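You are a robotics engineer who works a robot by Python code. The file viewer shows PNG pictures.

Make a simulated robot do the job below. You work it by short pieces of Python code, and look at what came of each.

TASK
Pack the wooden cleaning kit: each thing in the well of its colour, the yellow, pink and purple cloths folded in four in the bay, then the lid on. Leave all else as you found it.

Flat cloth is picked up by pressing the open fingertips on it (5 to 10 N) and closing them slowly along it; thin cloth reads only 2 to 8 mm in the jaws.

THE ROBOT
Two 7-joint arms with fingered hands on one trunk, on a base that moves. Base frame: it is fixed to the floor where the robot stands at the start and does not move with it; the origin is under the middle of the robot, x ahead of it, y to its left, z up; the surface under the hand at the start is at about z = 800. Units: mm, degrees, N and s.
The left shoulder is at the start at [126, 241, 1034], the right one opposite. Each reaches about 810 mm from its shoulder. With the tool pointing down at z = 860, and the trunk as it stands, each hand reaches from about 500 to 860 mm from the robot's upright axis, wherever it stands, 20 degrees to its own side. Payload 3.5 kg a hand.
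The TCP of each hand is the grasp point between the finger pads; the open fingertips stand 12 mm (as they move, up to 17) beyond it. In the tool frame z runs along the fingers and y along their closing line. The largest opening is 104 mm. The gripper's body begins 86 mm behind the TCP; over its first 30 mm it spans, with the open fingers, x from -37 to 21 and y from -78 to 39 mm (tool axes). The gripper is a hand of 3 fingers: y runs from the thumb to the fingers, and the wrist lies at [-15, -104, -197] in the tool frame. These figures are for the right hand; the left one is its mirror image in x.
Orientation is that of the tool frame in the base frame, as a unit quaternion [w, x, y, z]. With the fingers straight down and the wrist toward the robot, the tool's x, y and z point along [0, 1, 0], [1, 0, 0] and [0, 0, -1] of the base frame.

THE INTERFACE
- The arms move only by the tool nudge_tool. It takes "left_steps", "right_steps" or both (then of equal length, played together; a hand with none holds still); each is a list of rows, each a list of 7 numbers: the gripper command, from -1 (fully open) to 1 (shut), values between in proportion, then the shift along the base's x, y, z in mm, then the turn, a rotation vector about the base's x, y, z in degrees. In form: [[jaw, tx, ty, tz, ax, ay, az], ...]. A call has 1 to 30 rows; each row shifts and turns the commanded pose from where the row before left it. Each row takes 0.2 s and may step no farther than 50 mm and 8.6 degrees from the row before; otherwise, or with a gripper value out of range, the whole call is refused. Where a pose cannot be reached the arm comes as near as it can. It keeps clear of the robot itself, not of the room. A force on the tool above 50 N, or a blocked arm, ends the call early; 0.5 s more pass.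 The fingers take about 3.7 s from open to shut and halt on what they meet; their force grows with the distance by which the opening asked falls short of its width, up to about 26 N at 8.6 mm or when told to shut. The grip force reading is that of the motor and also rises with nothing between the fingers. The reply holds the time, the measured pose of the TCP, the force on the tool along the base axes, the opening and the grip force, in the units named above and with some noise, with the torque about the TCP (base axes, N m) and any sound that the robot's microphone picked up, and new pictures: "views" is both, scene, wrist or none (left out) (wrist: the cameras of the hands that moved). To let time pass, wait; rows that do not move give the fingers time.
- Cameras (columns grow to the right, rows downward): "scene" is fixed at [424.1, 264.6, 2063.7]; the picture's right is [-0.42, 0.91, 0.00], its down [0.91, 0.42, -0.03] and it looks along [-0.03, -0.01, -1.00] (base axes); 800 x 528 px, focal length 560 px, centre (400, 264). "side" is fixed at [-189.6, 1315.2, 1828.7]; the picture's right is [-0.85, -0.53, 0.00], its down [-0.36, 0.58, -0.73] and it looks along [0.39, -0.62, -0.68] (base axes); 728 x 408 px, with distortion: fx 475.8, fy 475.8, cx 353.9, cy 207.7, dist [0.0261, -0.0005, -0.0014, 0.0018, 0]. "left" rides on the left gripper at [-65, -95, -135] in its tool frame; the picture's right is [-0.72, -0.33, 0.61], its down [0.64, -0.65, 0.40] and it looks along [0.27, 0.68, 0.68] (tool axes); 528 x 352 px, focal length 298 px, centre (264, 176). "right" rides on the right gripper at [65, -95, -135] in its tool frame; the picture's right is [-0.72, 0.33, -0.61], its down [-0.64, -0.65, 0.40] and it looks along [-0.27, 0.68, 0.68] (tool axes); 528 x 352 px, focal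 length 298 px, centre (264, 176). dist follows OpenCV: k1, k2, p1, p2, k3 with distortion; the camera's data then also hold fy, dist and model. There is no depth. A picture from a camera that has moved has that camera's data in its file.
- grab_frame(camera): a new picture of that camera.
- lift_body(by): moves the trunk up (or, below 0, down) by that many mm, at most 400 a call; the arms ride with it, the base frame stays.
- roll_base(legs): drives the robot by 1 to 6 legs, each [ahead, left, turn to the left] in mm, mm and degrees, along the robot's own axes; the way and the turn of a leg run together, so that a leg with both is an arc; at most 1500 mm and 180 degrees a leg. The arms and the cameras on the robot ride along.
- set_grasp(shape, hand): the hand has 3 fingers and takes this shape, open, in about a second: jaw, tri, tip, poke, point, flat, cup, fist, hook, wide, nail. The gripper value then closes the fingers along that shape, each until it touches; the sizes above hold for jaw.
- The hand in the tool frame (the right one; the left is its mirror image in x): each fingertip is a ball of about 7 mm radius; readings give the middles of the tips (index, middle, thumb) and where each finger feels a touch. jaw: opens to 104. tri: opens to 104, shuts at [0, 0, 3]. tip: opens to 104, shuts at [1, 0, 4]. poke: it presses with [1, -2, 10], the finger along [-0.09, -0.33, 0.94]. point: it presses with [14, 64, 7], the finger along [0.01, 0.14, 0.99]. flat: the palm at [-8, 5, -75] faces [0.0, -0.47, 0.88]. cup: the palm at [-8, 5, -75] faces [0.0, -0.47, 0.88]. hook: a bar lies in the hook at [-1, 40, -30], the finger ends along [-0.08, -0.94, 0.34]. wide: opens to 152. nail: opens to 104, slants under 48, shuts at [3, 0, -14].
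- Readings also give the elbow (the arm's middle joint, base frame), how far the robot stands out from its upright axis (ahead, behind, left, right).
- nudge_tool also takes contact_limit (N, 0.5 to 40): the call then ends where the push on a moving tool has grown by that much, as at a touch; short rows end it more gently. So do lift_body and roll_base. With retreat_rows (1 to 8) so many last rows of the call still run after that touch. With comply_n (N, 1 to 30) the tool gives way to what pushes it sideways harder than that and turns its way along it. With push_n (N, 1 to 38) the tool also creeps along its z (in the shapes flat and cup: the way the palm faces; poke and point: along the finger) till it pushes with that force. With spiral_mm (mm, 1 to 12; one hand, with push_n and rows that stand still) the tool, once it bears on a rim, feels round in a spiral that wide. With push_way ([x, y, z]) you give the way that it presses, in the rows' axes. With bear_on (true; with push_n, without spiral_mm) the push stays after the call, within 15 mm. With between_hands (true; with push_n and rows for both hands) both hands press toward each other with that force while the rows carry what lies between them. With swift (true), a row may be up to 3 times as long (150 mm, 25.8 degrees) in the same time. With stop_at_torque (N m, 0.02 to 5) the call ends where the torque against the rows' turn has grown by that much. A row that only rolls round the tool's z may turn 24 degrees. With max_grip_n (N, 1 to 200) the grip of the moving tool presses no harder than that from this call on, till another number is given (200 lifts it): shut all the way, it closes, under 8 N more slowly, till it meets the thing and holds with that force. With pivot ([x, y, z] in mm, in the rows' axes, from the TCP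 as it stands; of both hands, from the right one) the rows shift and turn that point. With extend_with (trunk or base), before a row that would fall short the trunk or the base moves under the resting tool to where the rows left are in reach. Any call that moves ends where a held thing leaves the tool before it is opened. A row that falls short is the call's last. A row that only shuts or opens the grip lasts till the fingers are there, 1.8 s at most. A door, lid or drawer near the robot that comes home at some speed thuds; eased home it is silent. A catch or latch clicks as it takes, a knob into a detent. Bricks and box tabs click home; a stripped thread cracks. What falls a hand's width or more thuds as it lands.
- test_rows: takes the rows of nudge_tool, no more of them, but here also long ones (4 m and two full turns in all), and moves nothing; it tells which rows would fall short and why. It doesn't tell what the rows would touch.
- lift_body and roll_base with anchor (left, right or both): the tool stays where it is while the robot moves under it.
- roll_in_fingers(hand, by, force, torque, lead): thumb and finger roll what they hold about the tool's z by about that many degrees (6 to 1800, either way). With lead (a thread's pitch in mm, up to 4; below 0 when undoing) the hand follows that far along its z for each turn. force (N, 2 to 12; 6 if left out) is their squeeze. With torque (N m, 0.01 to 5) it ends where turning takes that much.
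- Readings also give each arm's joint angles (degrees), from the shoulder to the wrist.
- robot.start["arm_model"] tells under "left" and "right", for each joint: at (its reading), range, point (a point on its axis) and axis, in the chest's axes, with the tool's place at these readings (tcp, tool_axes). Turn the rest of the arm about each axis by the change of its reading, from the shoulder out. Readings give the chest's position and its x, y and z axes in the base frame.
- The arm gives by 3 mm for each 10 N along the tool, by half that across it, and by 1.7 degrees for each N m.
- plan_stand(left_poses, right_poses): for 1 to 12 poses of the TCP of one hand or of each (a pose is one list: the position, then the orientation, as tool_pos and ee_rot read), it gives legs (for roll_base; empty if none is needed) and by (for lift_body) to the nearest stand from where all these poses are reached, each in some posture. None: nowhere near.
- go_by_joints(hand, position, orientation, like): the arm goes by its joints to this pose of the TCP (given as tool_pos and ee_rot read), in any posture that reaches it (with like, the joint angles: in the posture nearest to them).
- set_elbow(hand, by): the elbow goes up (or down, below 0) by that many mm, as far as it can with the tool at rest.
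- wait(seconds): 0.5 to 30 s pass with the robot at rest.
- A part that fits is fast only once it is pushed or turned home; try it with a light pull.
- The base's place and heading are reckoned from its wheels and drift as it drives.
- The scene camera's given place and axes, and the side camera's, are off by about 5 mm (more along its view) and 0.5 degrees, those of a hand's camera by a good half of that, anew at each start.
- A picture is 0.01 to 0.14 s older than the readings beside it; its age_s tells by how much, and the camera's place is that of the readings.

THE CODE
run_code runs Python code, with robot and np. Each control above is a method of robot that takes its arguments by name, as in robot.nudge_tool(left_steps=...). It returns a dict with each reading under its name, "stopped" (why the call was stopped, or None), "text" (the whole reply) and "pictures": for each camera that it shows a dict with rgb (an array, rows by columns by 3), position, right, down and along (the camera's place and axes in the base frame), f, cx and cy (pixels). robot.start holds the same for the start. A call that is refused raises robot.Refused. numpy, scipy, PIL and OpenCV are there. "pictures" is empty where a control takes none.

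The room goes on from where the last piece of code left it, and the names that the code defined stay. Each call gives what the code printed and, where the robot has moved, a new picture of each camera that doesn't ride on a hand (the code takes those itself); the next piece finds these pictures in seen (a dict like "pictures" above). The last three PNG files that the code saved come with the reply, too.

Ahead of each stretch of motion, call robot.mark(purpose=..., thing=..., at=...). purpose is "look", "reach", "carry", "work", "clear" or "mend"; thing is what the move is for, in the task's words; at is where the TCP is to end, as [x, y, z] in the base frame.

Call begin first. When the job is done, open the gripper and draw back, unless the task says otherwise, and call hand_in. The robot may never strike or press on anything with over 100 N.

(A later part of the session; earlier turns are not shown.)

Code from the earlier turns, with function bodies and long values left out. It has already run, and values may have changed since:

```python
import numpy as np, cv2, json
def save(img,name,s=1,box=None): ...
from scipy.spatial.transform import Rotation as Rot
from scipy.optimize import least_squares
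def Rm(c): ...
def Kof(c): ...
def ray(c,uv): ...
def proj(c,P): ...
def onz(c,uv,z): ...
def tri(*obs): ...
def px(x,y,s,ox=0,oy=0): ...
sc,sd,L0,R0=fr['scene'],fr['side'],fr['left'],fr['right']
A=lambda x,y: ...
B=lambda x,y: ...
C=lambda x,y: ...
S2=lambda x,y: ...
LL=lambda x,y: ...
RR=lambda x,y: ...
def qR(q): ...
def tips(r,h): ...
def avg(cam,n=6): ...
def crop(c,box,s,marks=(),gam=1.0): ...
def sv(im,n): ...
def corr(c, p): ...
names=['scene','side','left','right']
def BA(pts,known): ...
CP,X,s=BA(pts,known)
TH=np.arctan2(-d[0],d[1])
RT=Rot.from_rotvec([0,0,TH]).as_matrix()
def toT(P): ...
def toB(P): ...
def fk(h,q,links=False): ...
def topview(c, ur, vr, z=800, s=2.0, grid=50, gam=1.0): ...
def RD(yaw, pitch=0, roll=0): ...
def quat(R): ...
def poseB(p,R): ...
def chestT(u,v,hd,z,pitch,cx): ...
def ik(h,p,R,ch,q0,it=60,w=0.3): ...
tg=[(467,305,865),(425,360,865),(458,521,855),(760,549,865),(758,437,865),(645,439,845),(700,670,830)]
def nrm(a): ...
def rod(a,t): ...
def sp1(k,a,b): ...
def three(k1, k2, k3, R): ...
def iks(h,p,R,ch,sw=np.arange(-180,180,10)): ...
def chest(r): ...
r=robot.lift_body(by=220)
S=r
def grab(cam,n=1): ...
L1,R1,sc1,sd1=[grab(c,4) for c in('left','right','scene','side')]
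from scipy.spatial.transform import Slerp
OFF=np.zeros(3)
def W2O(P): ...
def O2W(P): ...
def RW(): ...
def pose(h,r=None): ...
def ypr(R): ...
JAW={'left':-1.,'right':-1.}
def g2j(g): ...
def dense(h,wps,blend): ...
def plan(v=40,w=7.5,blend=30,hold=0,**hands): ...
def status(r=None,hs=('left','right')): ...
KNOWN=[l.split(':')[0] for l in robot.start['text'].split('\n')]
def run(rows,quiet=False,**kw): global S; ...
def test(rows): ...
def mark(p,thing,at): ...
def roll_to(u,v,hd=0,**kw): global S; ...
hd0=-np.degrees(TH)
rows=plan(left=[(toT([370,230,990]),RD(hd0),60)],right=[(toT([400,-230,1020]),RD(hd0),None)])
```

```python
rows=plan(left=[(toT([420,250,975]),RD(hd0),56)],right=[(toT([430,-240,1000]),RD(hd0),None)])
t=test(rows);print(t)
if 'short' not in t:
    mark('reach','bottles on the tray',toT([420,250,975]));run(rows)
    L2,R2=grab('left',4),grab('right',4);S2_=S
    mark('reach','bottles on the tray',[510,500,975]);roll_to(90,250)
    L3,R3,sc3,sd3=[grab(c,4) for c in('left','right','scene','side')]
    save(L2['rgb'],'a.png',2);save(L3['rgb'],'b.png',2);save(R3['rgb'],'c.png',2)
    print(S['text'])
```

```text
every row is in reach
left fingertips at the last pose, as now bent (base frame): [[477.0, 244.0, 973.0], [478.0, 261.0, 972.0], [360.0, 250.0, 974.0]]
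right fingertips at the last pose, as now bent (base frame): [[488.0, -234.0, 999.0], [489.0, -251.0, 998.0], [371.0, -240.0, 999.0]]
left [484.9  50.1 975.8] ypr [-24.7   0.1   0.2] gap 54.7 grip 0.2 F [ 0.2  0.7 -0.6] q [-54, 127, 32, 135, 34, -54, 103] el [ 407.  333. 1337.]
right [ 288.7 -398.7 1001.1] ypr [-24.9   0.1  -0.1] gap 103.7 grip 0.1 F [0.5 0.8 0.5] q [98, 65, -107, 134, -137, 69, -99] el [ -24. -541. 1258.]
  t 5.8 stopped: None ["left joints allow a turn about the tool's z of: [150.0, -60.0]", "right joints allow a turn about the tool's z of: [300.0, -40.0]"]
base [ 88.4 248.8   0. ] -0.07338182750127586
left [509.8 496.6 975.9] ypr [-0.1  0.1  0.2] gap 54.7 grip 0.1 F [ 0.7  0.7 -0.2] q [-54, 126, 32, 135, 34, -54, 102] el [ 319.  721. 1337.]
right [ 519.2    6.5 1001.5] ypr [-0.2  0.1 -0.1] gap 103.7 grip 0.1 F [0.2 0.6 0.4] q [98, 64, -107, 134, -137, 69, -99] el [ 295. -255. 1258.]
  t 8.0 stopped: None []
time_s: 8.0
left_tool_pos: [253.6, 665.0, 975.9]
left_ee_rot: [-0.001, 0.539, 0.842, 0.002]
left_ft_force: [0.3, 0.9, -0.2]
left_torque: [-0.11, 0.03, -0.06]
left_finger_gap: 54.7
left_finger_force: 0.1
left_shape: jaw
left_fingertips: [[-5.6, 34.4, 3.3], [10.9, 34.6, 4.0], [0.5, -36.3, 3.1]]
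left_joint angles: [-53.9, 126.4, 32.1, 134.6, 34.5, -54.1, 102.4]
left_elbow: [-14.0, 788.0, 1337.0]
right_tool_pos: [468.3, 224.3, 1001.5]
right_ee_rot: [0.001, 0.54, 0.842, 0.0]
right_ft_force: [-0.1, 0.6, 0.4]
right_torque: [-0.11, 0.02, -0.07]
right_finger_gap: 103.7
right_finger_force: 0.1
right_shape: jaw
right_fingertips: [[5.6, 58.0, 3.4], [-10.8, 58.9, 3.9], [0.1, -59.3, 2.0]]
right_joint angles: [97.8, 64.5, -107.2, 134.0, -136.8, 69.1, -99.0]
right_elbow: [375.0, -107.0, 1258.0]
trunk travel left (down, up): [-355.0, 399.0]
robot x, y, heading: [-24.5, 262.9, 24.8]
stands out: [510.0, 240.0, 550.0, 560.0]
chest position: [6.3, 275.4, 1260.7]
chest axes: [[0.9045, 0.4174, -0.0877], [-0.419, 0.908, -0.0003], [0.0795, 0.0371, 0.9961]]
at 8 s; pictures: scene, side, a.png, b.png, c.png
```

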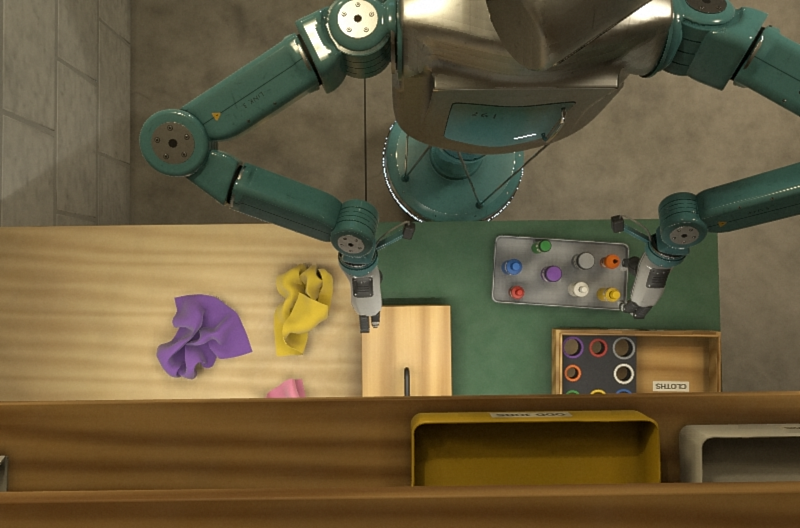

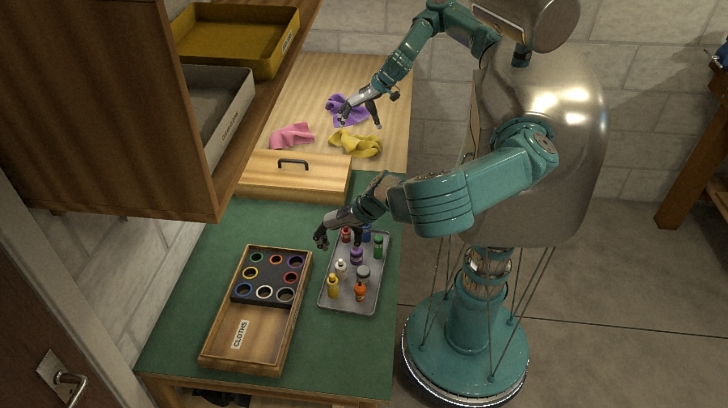

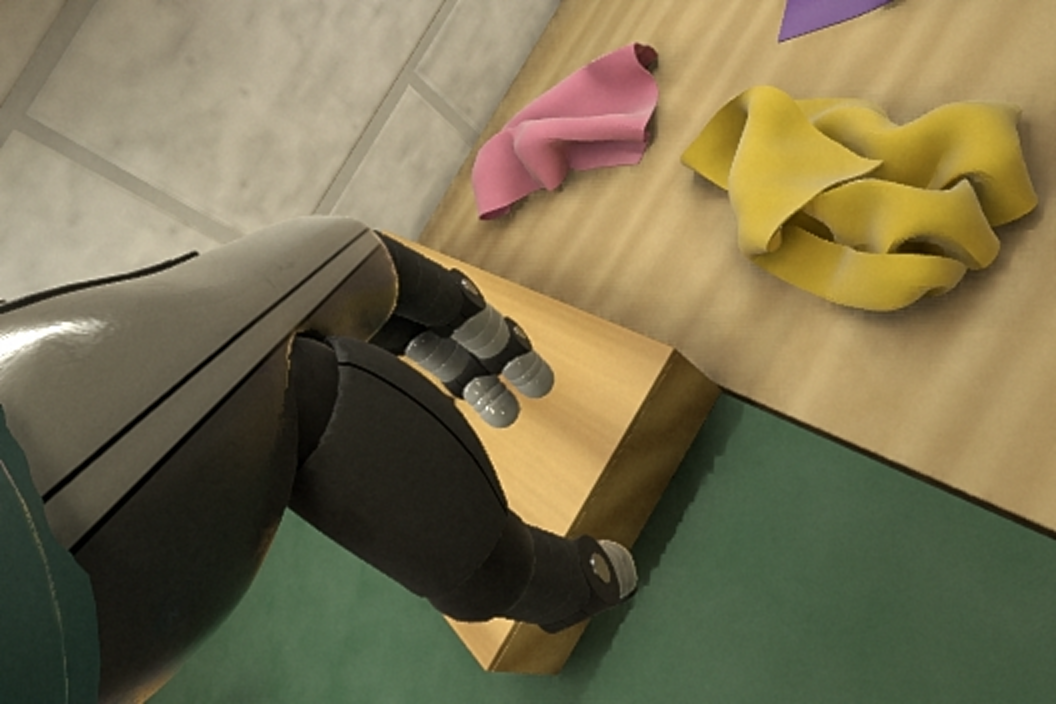

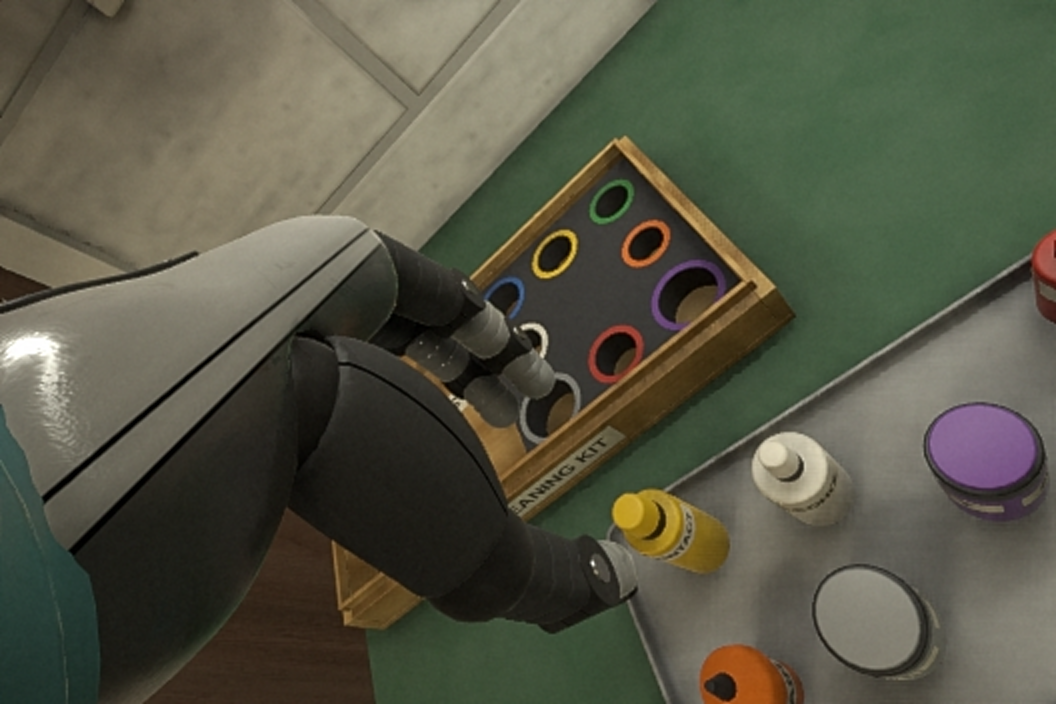

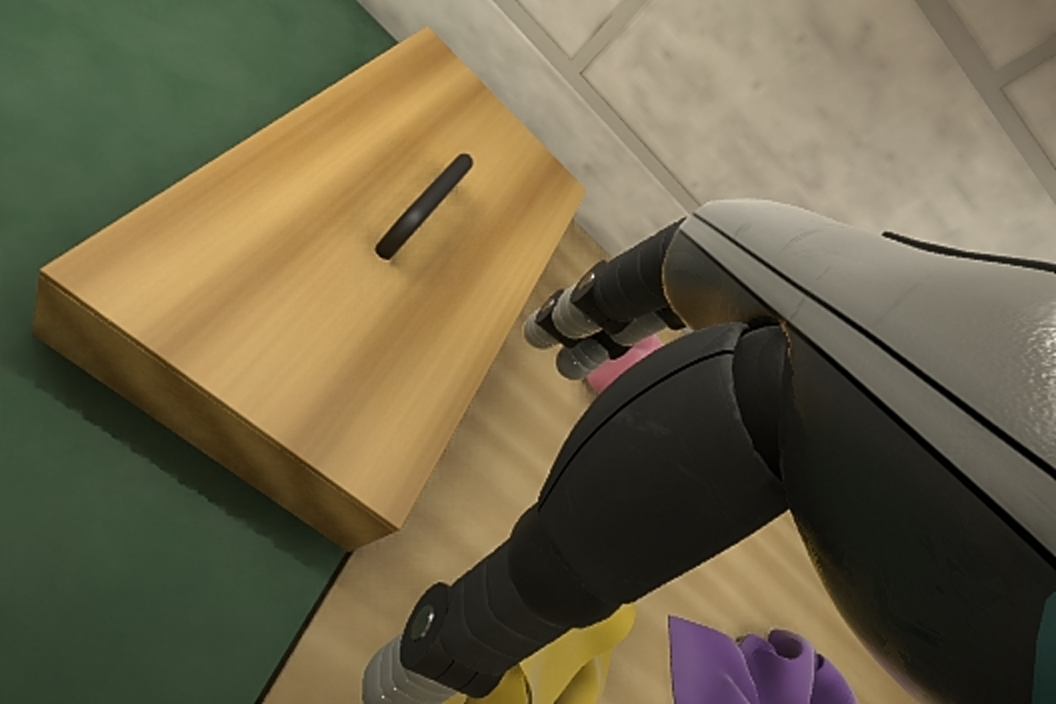

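```python
sv(crop(L3,(220,55,420,255),6),'a.png')
sv(crop(L3,(290,180,528,352),6),'b.png')
sv(crop(sc3,(480,220,660,410),7),'c.png')
```

```text
at 8 s; pictures: a.png, b.png, c.png
```

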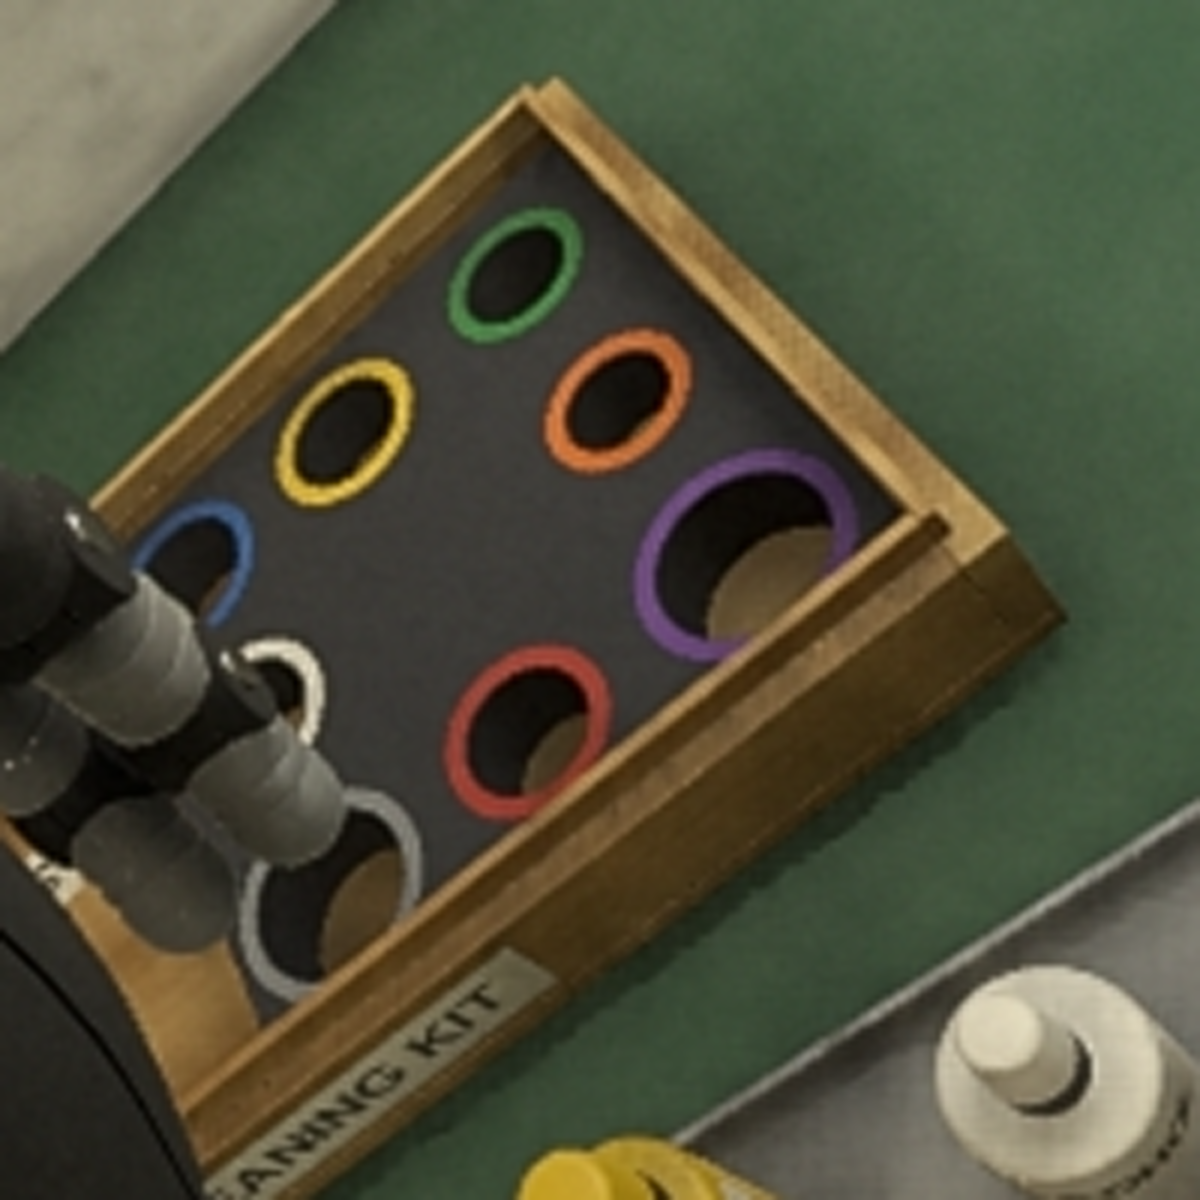

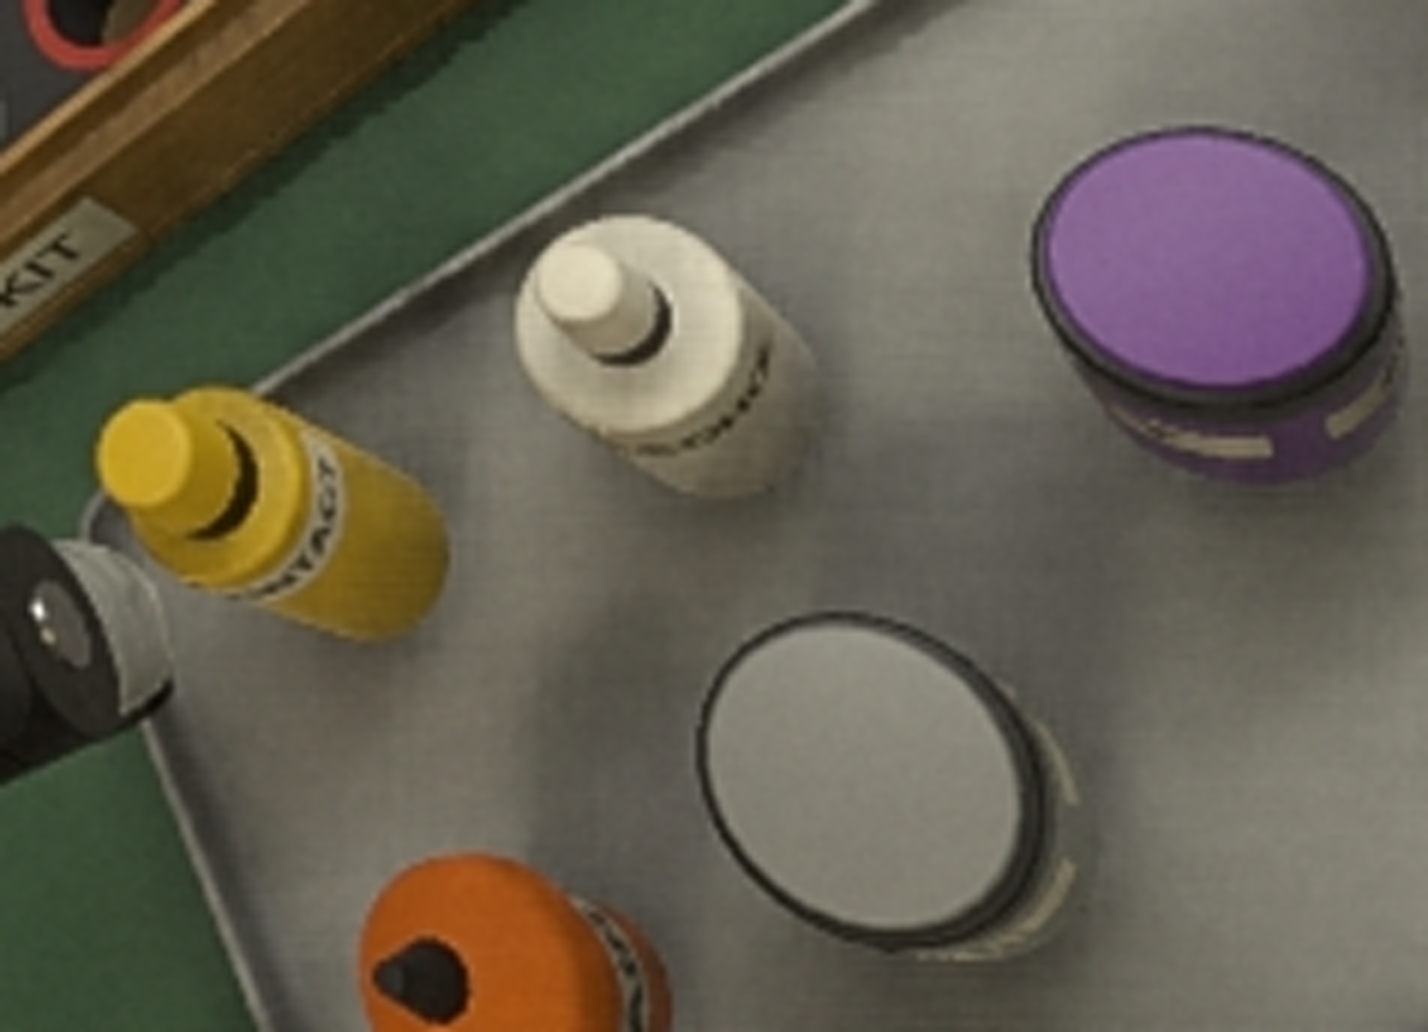

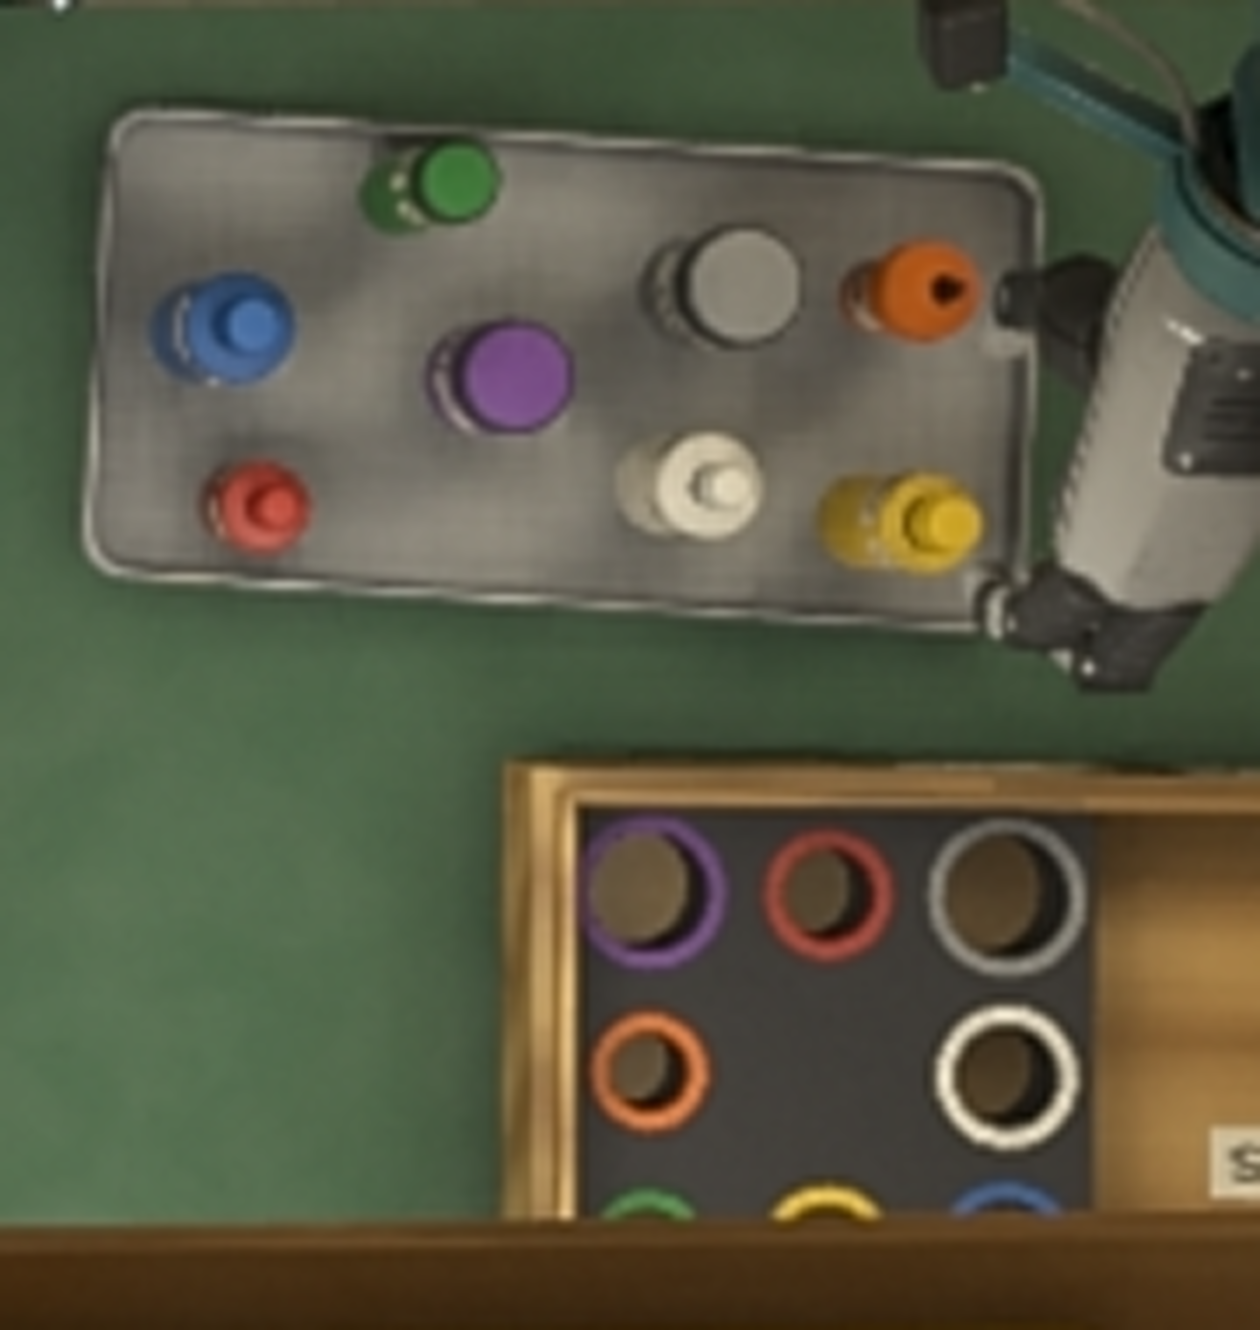

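```python
def px(x,y,s,ox=0,oy=0): return np.array([ox+x/s,oy+y/s])
for c in (L0,R0,L1,R1,L2,R2): c['stop']=0
for c in (L3,R3): c['stop']=1
STOP=1
def cal(c,cp=None,offs=None):
    # calibrated camera, expressed in the table frame
    cp=cp or CP;offs=offs or OFFS
    o=corr(c,cp[c['name']]);f=offs[c.get('stop',0)] if c['name'] in('left','right') else np.zeros(3)
    a=np.radians(f[2]);Rz=np.array([[np.cos(a),-np.sin(a),0],[np.sin(a),np.cos(a),0],[0,0,1]])
    o['position']=(toT(o['position'])-[f[0],f[1],0])@Rz
    for k in('right','down','along'): o[k]=toT(o[k])@Rz
    return o
def V(c,s,ox=0,oy=0): return lambda x,y:(c,px(x,y,s,ox,oy))
A=V(sd,6,180,200);B=V(sd,6,220,40);C=V(sc,6,480,220);D7=V(sc,7,480,220);S2=V(sc,2)
l0,l1,l2,l3,r0,r1,r3=[V(c,2) for c in(L0,L1,L2,L3,R0,R1,R3)];la=V(L3,6,220,55);lb=V(L3,6,290,180)
PT={'w purple':[A(695,370),D7(651,892),la(746,556)],'w red':[A(665,464),D7(829,895),l0(351,671),la(528,732)],'w grey':[A(633,568),D7(1007,897),la(329,895)],'w orange':[A(577,357),D7(651,1072),la(618,402)],'w white':[A(506,551),D7(1007,1076),l0(279,682),l1(485,689)],
'w yellow':[A(422,436),l0(297,567),la(345,432)],'w blue':[A(380,536),l0(258,630),l1(456,648)],'w green':[A(458,344),la(515,275)],
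'blue':[A(1114,118),D7(253,323),l0(684,562),l1(843,623)],'red':[A(995,157),l0(596,524),D7(272,506),l1(766,590)],'purple':[A(1058,299),D7(517,376),lb(1206,259)],'grey':[A(1100,420),D7(744,284),lb(862,779)],'white':[A(963,362),D7(731,486),lb(579,281)],'yellow':[A(913,454),D7(954,523),lb(146,453)],'orange':[A(1080,495),D7(956,288),lb(388,977)],'green':[A(1191,226),D7(459,181)],
'lid t fr':[B(787,693),S2(725,612),l1(951,181),l2(672,347),r3(400,529)],'lid t fl':[S2(901,611),l0(717,237),l1(833,394),l2(490,670),r3(41,270)],'lid t bl':[l0(400,169),l1(540,281),r3(430,27)],'lid t br':[l1(617,149),r1(170,41),r3(585,186)],'lid b fl':[B(745,995),l0(755,291),l1(851,418),r3(32,334)],
'purple c':[B(688,525),S2(504,704),r0(473,281),r1(355,384),l2(779,41),r3(668,615)],'purple c2':[S2(350,595),r1(493,532)],
'yellow tip':[V(sc,7,230,200)(488,650),r0(316,376),r1(210,480),l2(883,162)],'yellow c':[r0(341,192),r1(243,336),l1(903,76),l2(682,160),S2(605,708)],
'table fl':[S2(1434,436),V(sd,2)(779,797)],'lip fr':[la(932,510),D7(563,793),A(768,308)],'box fr':[la(1005,533),D7(533,766)],
}
KN=[(toT([373.6,482.5,955.3]),V(sd,7,320,60)(141,927)),(toT([255.2,472.3,956.8]),V(sd,7,320,60)(420,1018)),(toT([518.5,28.7,977.2]),V(sd,7,320,60)(394,280)),(toT([401.2,23.6,978.6]),V(sd,7,320,60)(620,340))]
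OFFS={0:np.zeros(3),1:np.zeros(3)}
def BA2(PT,KN,extra=None):
    keys=list(PT);cc={}
    X0=np.array([tri(*[(cal(c),uv) for c,uv in PT[k]])[0] for k in keys]);ns=len(OFFS)-1
    cams={id(c):c for k in keys for c,uv in PT[k]}
    obs={i:([j for j,k in enumerate(keys) for c,uv in PT[k] if id(c)==i],np.array([uv for k in keys for c,uv in PT[k] if id(c)==i])) for i in cams}
    def un(x): return {n:x[6*i:6*i+6] for i,n in enumerate(names)},{0:np.zeros(3),**{k+1:x[24+3*k:27+3*k] for k in range(ns)}},x[24+3*ns:].reshape(-1,3)
    def res(x):
        cp,of,X=un(x);r=[]
        for i,c in cams.items(): r+=list(((proj(cal(c,cp,of),X[obs[i][0]])-obs[i][1])/0.4).ravel())
        for P,(c,uv) in KN: r+=list((proj(cal(c,cp,of),P)-uv)/1.0)
        for n in names:
            s=1 if n in('scene','side') else .55
            r+=list(cp[n][:3]/(0.4*s))+list(cp[n][3:]/(np.array([4,4,7])*s))
        for k in range(ns): r+=list((of[k+1]-of[k])/[6,6,.6])
        if extra: r+=list(extra(cp,of,dict(zip(keys,X))))
        return np.array(r)
    s=least_squares(res,np.r_[np.concatenate([CP[n] for n in names]),np.concatenate([OFFS[k+1] for k in range(ns)]),X0.ravel()],loss='soft_l1')
    cp,of,X=un(s.x);print('rms',np.sqrt(np.mean(s.fun**2)))
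    return cp,of,dict(zip(keys,X))
def ex(cp,of,X):
    z=np.array([X[k][2] for k in X if k.startswith('w ')]);return (z-z.mean())/.2
CP,OFFS,X=BA2(PT,KN,ex)
print({k:np.round(v,2).tolist() for k,v in CP.items()},np.round(OFFS[1],2).tolist())
for k,P in X.items(): print(k,P,[np.round(proj(cal(c),P)-uv,1).tolist() for c,uv in PT[k]])
OFF=OFFS[1].copy();status()
tp=pose('left')[0]+np.array(S['left_fingertips'])@pose('left')[1].T
print((proj(cal(L3),tp)-[220,55])*6,(proj(cal(L3),tp)-[290,180])*6)
```

```text
rms 0.7750720474354857
{'scene': [-0.0, -0.02, -0.74, -2.64, 2.72, 4.95], 'side': [-0.01, -0.16, -0.08, -0.13, -2.0, 1.89], 'left': [-0.01, 0.04, -0.21, -0.96, 1.71, -4.66], 'right': [0.0, -0.07, 0.12, 0.1, 0.61, 2.45]} [-0.15, -0.32, 0.01]
w purple [645.6 438.3 827.8] [[0.1, 0.0], [-0.4, -0.2], [-0.3, -0.1]]
w red [647.7 494.  827.8] [[-0.1, 0.1], [-0.4, -0.0], [-0.1, 0.5], [0.0, -0.4]]
w grey [648.8 550.7 827.8] [[-0.1, -0.1], [0.1, -0.1], [-0.0, -0.1]]
w orange [701.9 437.2 827.8] [[-0.1, -0.0], [-0.2, -0.1], [-0.1, 0.1]]
w white [705.4 548.7 827.8] [[-0.1, -0.1], [-0.2, 0.3], [-0.1, -0.0], [0.3, 0.4]]
w yellow [759.2 491.8 827.8] [[-0.0, 0.1], [0.2, -0.3], [-0.1, 0.3]]
w blue [761.1 548.2 827.8] [[0.1, 0.1], [-0.0, -0.6], [-0.0, 0.6]]
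w green [758.3 435.6 827.8] [[-0.0, -0.2], [-0.0, 0.1]]
blue [467.6 305.7 884.3] [[0.0, -0.4], [-0.2, -0.0], [0.1, 0.2], [-0.5, -0.1]]
red [522.7 317.9 861.9] [[0.1, -0.0], [0.4, -0.1], [1.1, -0.2], [-0.7, -0.1]]
purple [483.6 394.7 850.1] [[-0.1, 0.2], [0.0, -0.3], [0.0, -0.1]]
grey [456.  465.1 852.1] [[0.1, 0.2], [0.2, -0.4], [0.0, -0.2]]
white [518.6 453.3 869.2] [[-0.0, -0.0], [-0.1, -0.0], [-0.0, 0.0]]
yellow [530.6 516.3 881. ] [[-0.0, -0.1], [-0.0, 0.1], [-0.0, 0.0]]
orange [459.9 523.1 873.4] [[-0.5, -0.1], [0.6, 0.1], [0.2, 0.0]]
green [425.5 369.8 881.1] [[-0.1, 0.0], [-0.0, -0.0]]
lid t fr [550.2 -19.9 861.2] [[0.3, -0.1], [-0.4, 1.1], [0.3, -0.4], [0.1, 0.2], [-0.2, -0.5]]
lid t fl [549.7 167.5 858.2] [[-0.8, 0.1], [-0.9, 0.2], [0.1, -0.3], [-0.4, -0.3], [-0.6, 1.7]]
lid t bl [911.7 166.6 858.2] [[-0.1, -0.3], [-0.5, -0.1], [-0.5, 0.3]]
lid t br [911.  -19.1 859.3] [[0.1, 0.3], [-0.1, -0.8], [0.2, 1.0]]
lid b fl [549.9 167.7 800.8] [[-0.0, -0.1], [0.3, 0.0], [0.4, 0.2], [0.2, -0.7]]
purple c [ 649.3 -270.4  799.1] [[-0.2, 0.3], [0.5, -0.2], [0.6, -0.0], [0.1, -0.1], [0.1, 0.3], [0.2, -0.0]]
purple c2 [ 525.4 -442.4  802.4] [[0.0, 0.0], [0.0, 0.0]]
yellow tip [ 517.6 -158.4  829.5] [[-0.0, -0.3], [0.2, -0.3], [0.1, 0.7], [-0.1, 0.3]]
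yellow c [ 654.  -154.5  818.7] [[-0.1, 0.9], [-0.1, -0.5], [0.2, -0.3], [-0.1, -0.0], [0.3, 0.3]]
table fl [363.1 778.9 802.2] [[0.0, 0.0], [0.0, -0.0]]
lip fr [614.4 408.6 841.5] [[0.0, -0.0], [0.1, 0.4], [0.8, 0.1]]
box fr [606.1 402.1 833.8] [[0.2, -0.0], [0.4, 0.2]]
left [510.  496.9 975.9] ypr [-0.1  0.1  0.2] gap 54.7 grip 0.1 F [ 0.7  0.7 -0.2] q [-54, 126, 32, 135, 34, -54, 102] el [ 319.  721. 1337.]
right [ 519.4    6.8 1001.5] ypr [-0.2  0.1 -0.1] gap 103.7 grip 0.1 F [0.2 0.6 0.4] q [98, 64, -107, 134, -137, 69, -99] el [ 295. -255. 1258.]
  t 8.0 stopped: None []
[[ 271.   796. ]
 [ 172.2  886.8]
 [ 485.7 1390.2]] [[-149.    46. ]
 [-247.8  136.8]
 [  65.7  640.2]]
at 8 s; pictures: none, as the robot has not moved
```

```python
def topview(c,ur,vr,z=800,s=2.0,grid=50,gam=1.0):
    c=cal(c)
    us=np.arange(ur[1],ur[0],-1/s)-.5/s;vs=np.arange(vr[1],vr[0],-1/s)-.5/s
    V_,U=np.meshgrid(vs,us);P=np.c_[U.ravel(),V_.ravel(),np.full(U.size,z)]
    q=(proj(c,P)-0.5).astype(np.float32).reshape(U.shape+(2,))
    beh=((P-c['position'])@c['along']).reshape(U.shape)<10
    im=cv2.remap(c['rgb'],q[...,0],q[...,1],cv2.INTER_CUBIC);im[beh]=0
    if gam!=1: im=(255*(im/255.)**gam).astype(np.uint8)
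    if grid:
        ov=im.copy();gu=np.arange(np.ceil(ur[0]/grid)*grid,ur[1],grid);gv=np.arange(np.ceil(vr[0]/grid)*grid,vr[1],grid)
        for u in gu: y=int(round((ur[1]-u)*s));cv2.line(ov,(0,y),(im.shape[1],y),(255,255,255),1)
        for v in gv: x=int(round((vr[1]-v)*s));cv2.line(ov,(x,0),(x,im.shape[0]),(255,255,255),1)
        im=cv2.addWeighted(ov,.25,im,.75,0)
        for u in gu: cv2.putText(im,'%d'%u,(2,int(round((ur[1]-u)*s))-2),0,.45,(0,255,255),1,cv2.LINE_AA)
        for v in gv: cv2.putText(im,'%d'%v,(int(round((vr[1]-v)*s))+2,12),0,.45,(0,255,255),1,cv2.LINE_AA)
    return im
def circ(P,r,n=60):
    a=np.linspace(0,2*np.pi,n);return np.array(P,float)+np.c_[r*np.cos(a),r*np.sin(a),0*a]
def overlay(c,box,s,curves,gam=1.0,col=(0,255,255)):
    im=crop(c,box,s,gam=gam);cc=cal(c)
    for cu in curves:
        cu=np.array(cu,float).reshape(-1,3)
        if ((cu-cc['position'])@cc['along']).min()<20: continue
        q=((proj(cc,cu).reshape(-1,2)-box[:2])*s-.5)
        if len(q)==1: cv2.drawMarker(im,tuple(int(round(x)) for x in q[0]),col,cv2.MARKER_CROSS,12,1)
        else: cv2.polylines(im,[(q*16).round().astype(np.int32)],False,col,1,cv2.LINE_AA,4)
    return im
OB={k:dict(p=X[k][:2].copy(),top=X[k][2],w=X['w '+k][:2].copy()) for k in['blue','red','purple','grey','white','yellow','orange','green']}
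for k,(r_,sh,wr) in dict(blue=(16.5,868,18),red=(14.3,846,15.8),purple=(17.3,850,18.8),grey=(18.5,852,20),white=(16.3,853,17.8),yellow=(15,865,16.5),orange=(12,842,13.5),green=(13,880,14.5)).items(): OB[k].update(r=r_,sh=sh,wr=wr)
cv=[]
for k,o in OB.items(): cv+=[circ([*o['p'],803],o['r']),circ([*o['p'],o['sh']],o['r']),circ([*o['w'],827.8],o['wr'])]
cv.append(circ([*OB['orange']['p'],852],16))
sv(overlay(L3,(230,60,528,352),4,cv),'a.png')
sv(overlay(sd,(310,210,400,315),11,cv),'b.png')
sv(overlay(L0,(270,230,420,352),7,cv),'c.png')
```

```text
at 8 s; pictures: a.png, b.png, c.png
```

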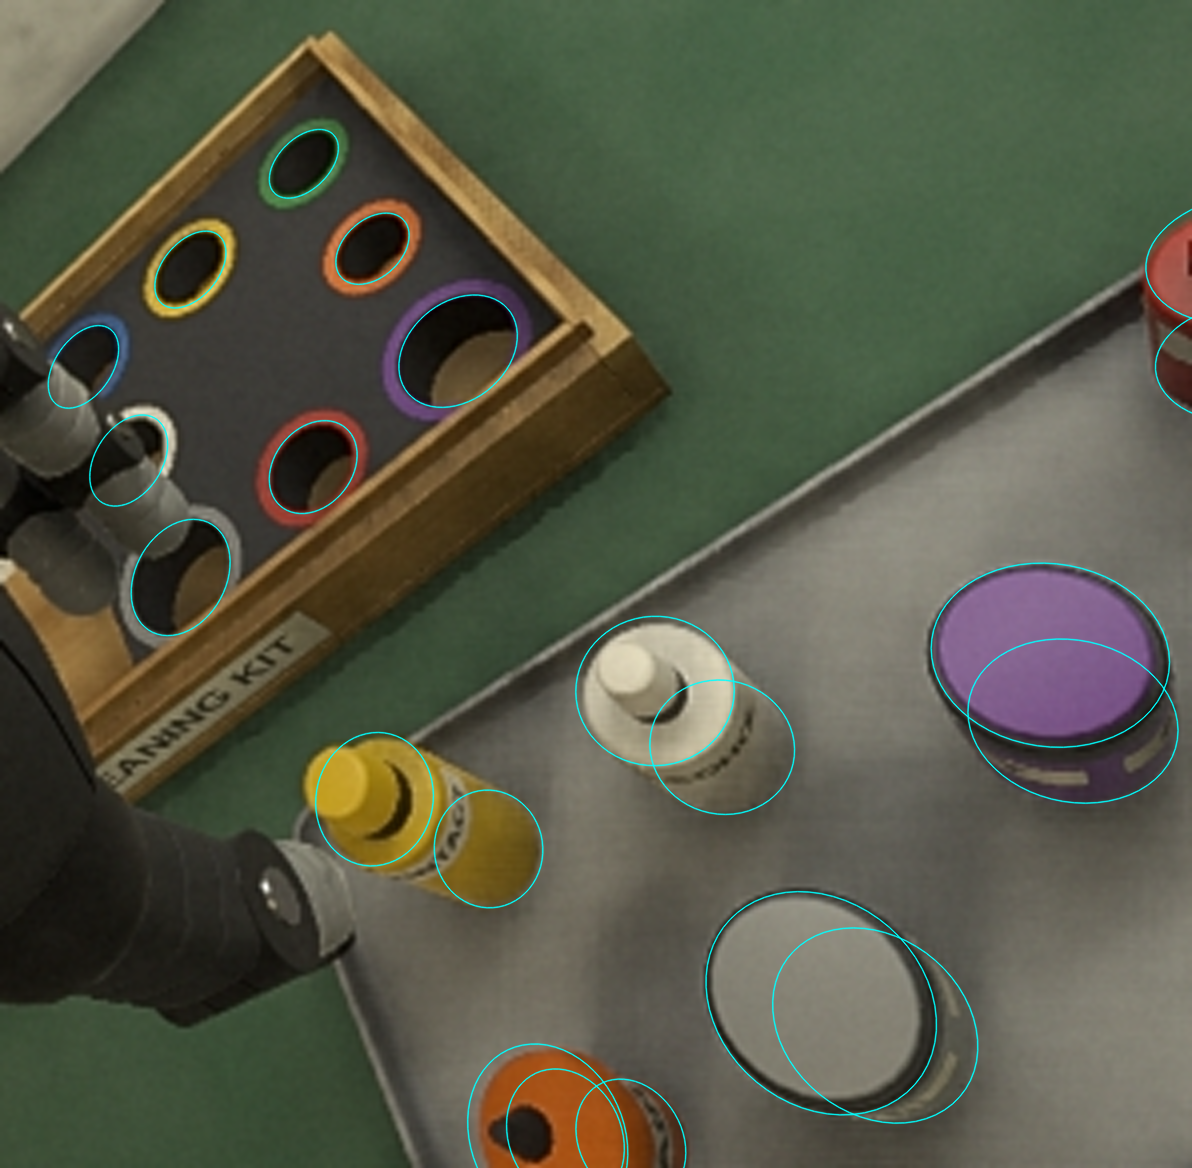

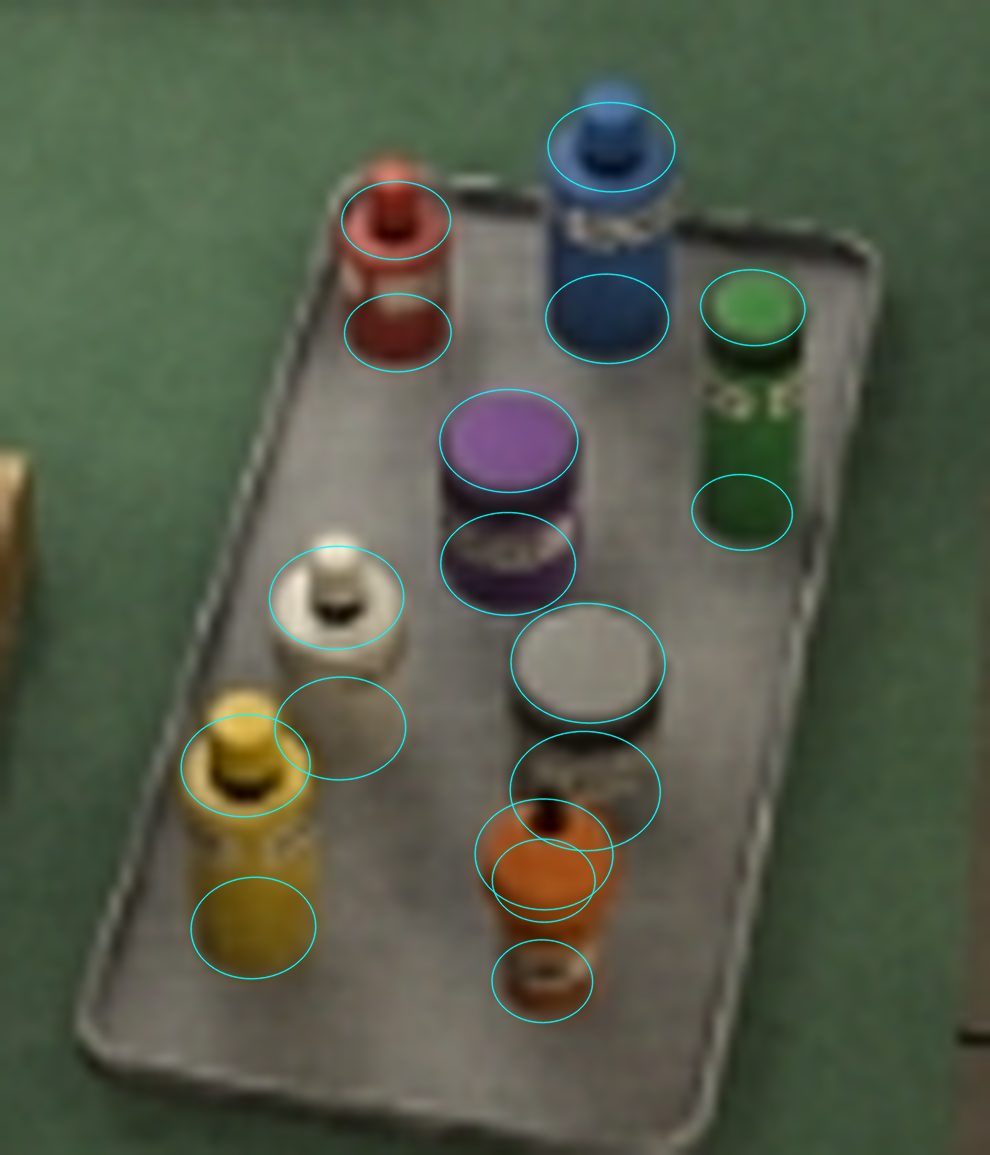

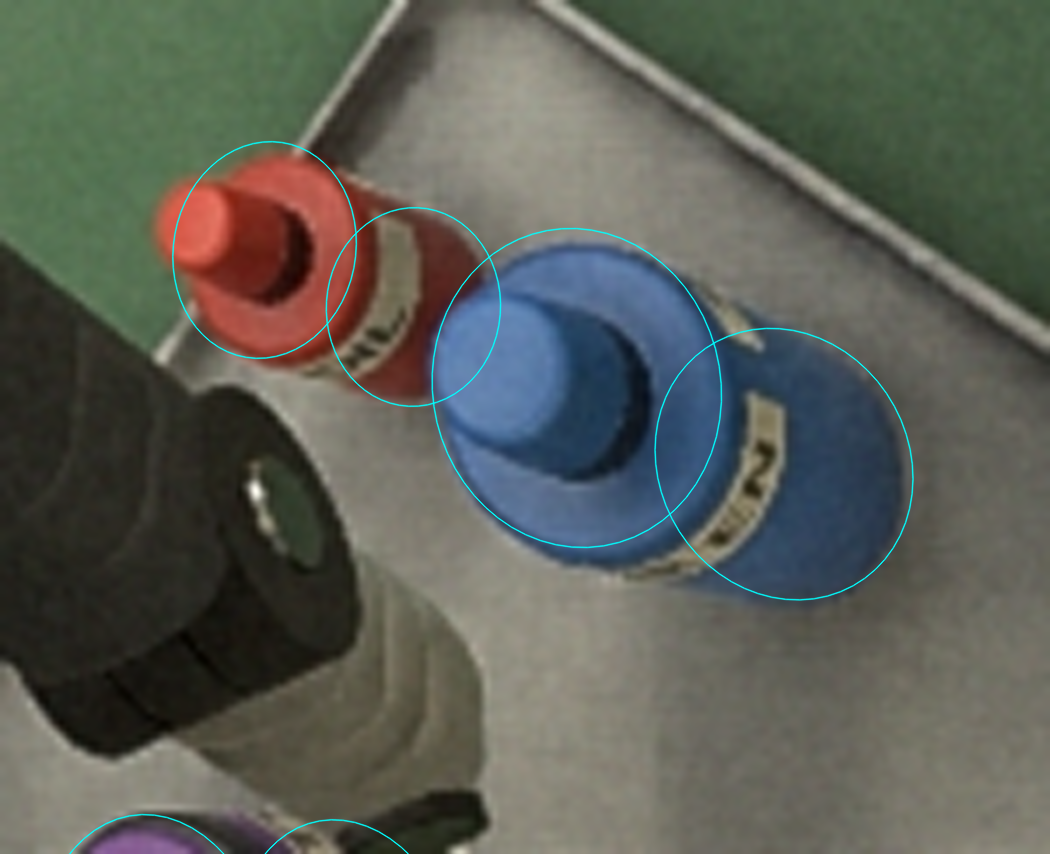

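```python
def chest(r=None):
    r=r or S;return O2W(r['chest position']),RW().T@np.array(r['chest axes']).T
for k,sh in dict(blue=864,red=841,white=849,yellow=861).items(): OB[k]['sh']=sh
for p,R in [pose('left'),([530,516,875],RD(0)),([759,492,900],RD(0))]:
    print(p)
    for o in iks('left',p,R,chest(),np.arange(-20,150,10)):
        if o[2][5]<0: print('  ',int(o[0]),o[1],o[2].round(),o[3].round())
rows=plan(left=[([530,516,905],RD(0),36),([530,516,875],),([530,516,935],),([759,492,935],),([759,492,880],)])
print(test(rows))
```

```text
[510.  496.9 975.9]
   6 -20 [  17.  -16.   15.  135.   -9. -106.  -23.] [230. 410. 980.]
   8 -10 [  15.   -8.   10.  135.   -3. -107.  -13.] [223. 453. 969.]
   8 0 [  14.    1.    5.  135.    3. -107.   -3.] [218. 497. 966.]
   9 10 [  14.   10.    0.  135.    9. -106.    7.] [215. 541. 970.]
   9 20 [  14.   19.   -4.  135.   15. -104.   16.] [215. 584. 981.]
   9 30 [  15.   28.   -9.  135.   20. -101.   26.] [217. 625. 999.]
   9 40 [ 17.  37. -15. 135.  24. -97.  35.] [ 222.  661. 1024.]
   9 50 [ 21.  45. -22. 135.  28. -93.  43.] [ 229.  693. 1054.]
   9 60 [ 27.  53. -31. 135.  32. -88.  51.] [ 238.  720. 1089.]
   9 70 [ 37.  60. -44. 135.  34. -83.  59.] [ 249.  739. 1127.]
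   9 80 [ 53.  65. -62. 135.  36. -78.  67.] [ 261.  751. 1168.]
   9 90 [ 74.  68. -87. 135.  37. -72.  75.] [ 275.  756. 1210.]
   9 100 [  97.   66. -112.  135.   37.  -66.   83.] [ 289.  753. 1252.]
   9 110 [ 114.   61. -132.  135.   37.  -60.   92.] [ 303.  743. 1293.]
   0 120 [ 125.   55. -146.  135.   35.  -55.  101.] [ 317.  725. 1331.]
   9 120 [-55. 125.  34. 135.  35. -55. 101.] [ 317.  725. 1331.]
   9 130 [-48. 133.  24. 135.  32. -50. 111.] [ 330.  700. 1366.]
   5 140 [-44. 141.  16. 135.  27. -45. 122.] [ 343.  669. 1396.]
[530, 516, 875]
   7 -20 [ 10. -15.  20. 120.  -2. -84. -25.] [192. 417. 968.]
   15 -10 [  7.  -7.  14. 120.   2. -84. -16.] [180. 456. 960.]
   23 0 [  5.   1.   8. 120.   6. -83.  -7.] [173. 496. 958.]
   24 10 [  5.   9.   3. 120.   9. -82.   2.] [169. 537. 961.]
   24 20 [  5.  17.  -3. 120.  12. -81.  11.] [169. 577. 970.]
   24 30 [  6.  26.  -9. 120.  15. -79.  20.] [173. 615. 985.]
   24 40 [  7.  34. -15. 120.  18. -76.  29.] [ 181.  650. 1006.]
   24 50 [ 11.  42. -23. 120.  20. -73.  37.] [ 193.  680. 1030.]
   24 60 [ 16.  49. -32. 120.  22. -70.  46.] [ 207.  706. 1059.]
   24 70 [ 25.  56. -44. 120.  23. -67.  55.] [ 225.  725. 1090.]
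   24 80 [ 37.  61. -61. 120.  23. -63.  64.] [ 245.  739. 1123.]
   24 90 [ 54.  64. -81. 120.  23. -60.  73.] [ 267.  745. 1158.]
   24 100 [  73.   63. -103.  120.   23.  -56.   83.] [ 289.  744. 1192.]
   23 110 [  89.   60. -123.  120.   21.  -53.   93.] [ 312.  736. 1225.]
   8 120 [ 101.   54. -138.  120.   19.  -50.  104.] [ 335.  722. 1256.]
[759, 492, 900]
   15 -20 [ 52.  -7.  19.  57. -11. -64. -13.] [ 380.  459. 1073.]
   20 -10 [ 51.  -3.  10.  57.  -5. -65.  -8.] [ 378.  478. 1069.]
   24 0 [ 50.   2.   1.  57.   2. -65.  -2.] [ 377.  497. 1067.]
   29 10 [ 51.   6.  -7.  57.   8. -65.   3.] [ 376.  517. 1069.]
   33 20 [ 52.  11. -17.  57.  14. -64.   9.] [ 377.  536. 1074.]
   37 30 [ 53.  15. -26.  57.  21. -62.  14.] [ 379.  553. 1082.]
   41 40 [ 56.  19. -35.  57.  27. -60.  19.] [ 382.  569. 1092.]
   45 50 [ 59.  22. -45.  57.  33. -58.  24.] [ 385.  583. 1106.]
   48 60 [ 63.  25. -56.  57.  39. -55.  29.] [ 390.  595. 1121.]
   50 70 [ 67.  27. -67.  57.  45. -52.  33.] [ 395.  603. 1138.]
   51 80 [ 72.  29. -78.  57.  51. -48.  38.] [ 400.  608. 1156.]
   52 90 [ 77.  29. -89.  57.  57. -44.  42.] [ 406.  610. 1175.]
   46 100 [  82.   29. -101.   57.   63.  -40.   45.] [ 412.  609. 1193.]
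   34 110 [  87.   28. -112.   57.   69.  -35.   49.] [ 418.  604. 1211.]
   23 120 [  92.   26. -123.   57.   75.  -31.   52.] [ 424.  596. 1228.]
   13 130 [  96.   23. -134.   57.   82.  -26.   54.] [ 429.  585. 1243.]
   3 140 [  99.   19. -144.   57.   90.  -21.   55.] [ 434.  571. 1257.]
left hand would fall short: row 8, 9, 10, 11, 12 (row 8: joint 1, 2 at its end (1 is at the shoulder); short by 8.0 mm and 0.0 degrees; another posture of the arm reaches the last pose; with extend_with the robot looks for a place from which the rows are in reach)
left fingertips at the last pose, as now bent (base frame): [[515.0, 774.0, 876.0], [509.0, 790.0, 876.0], [449.0, 750.0, 877.0]]
at 8 s; pictures: scene, side
```

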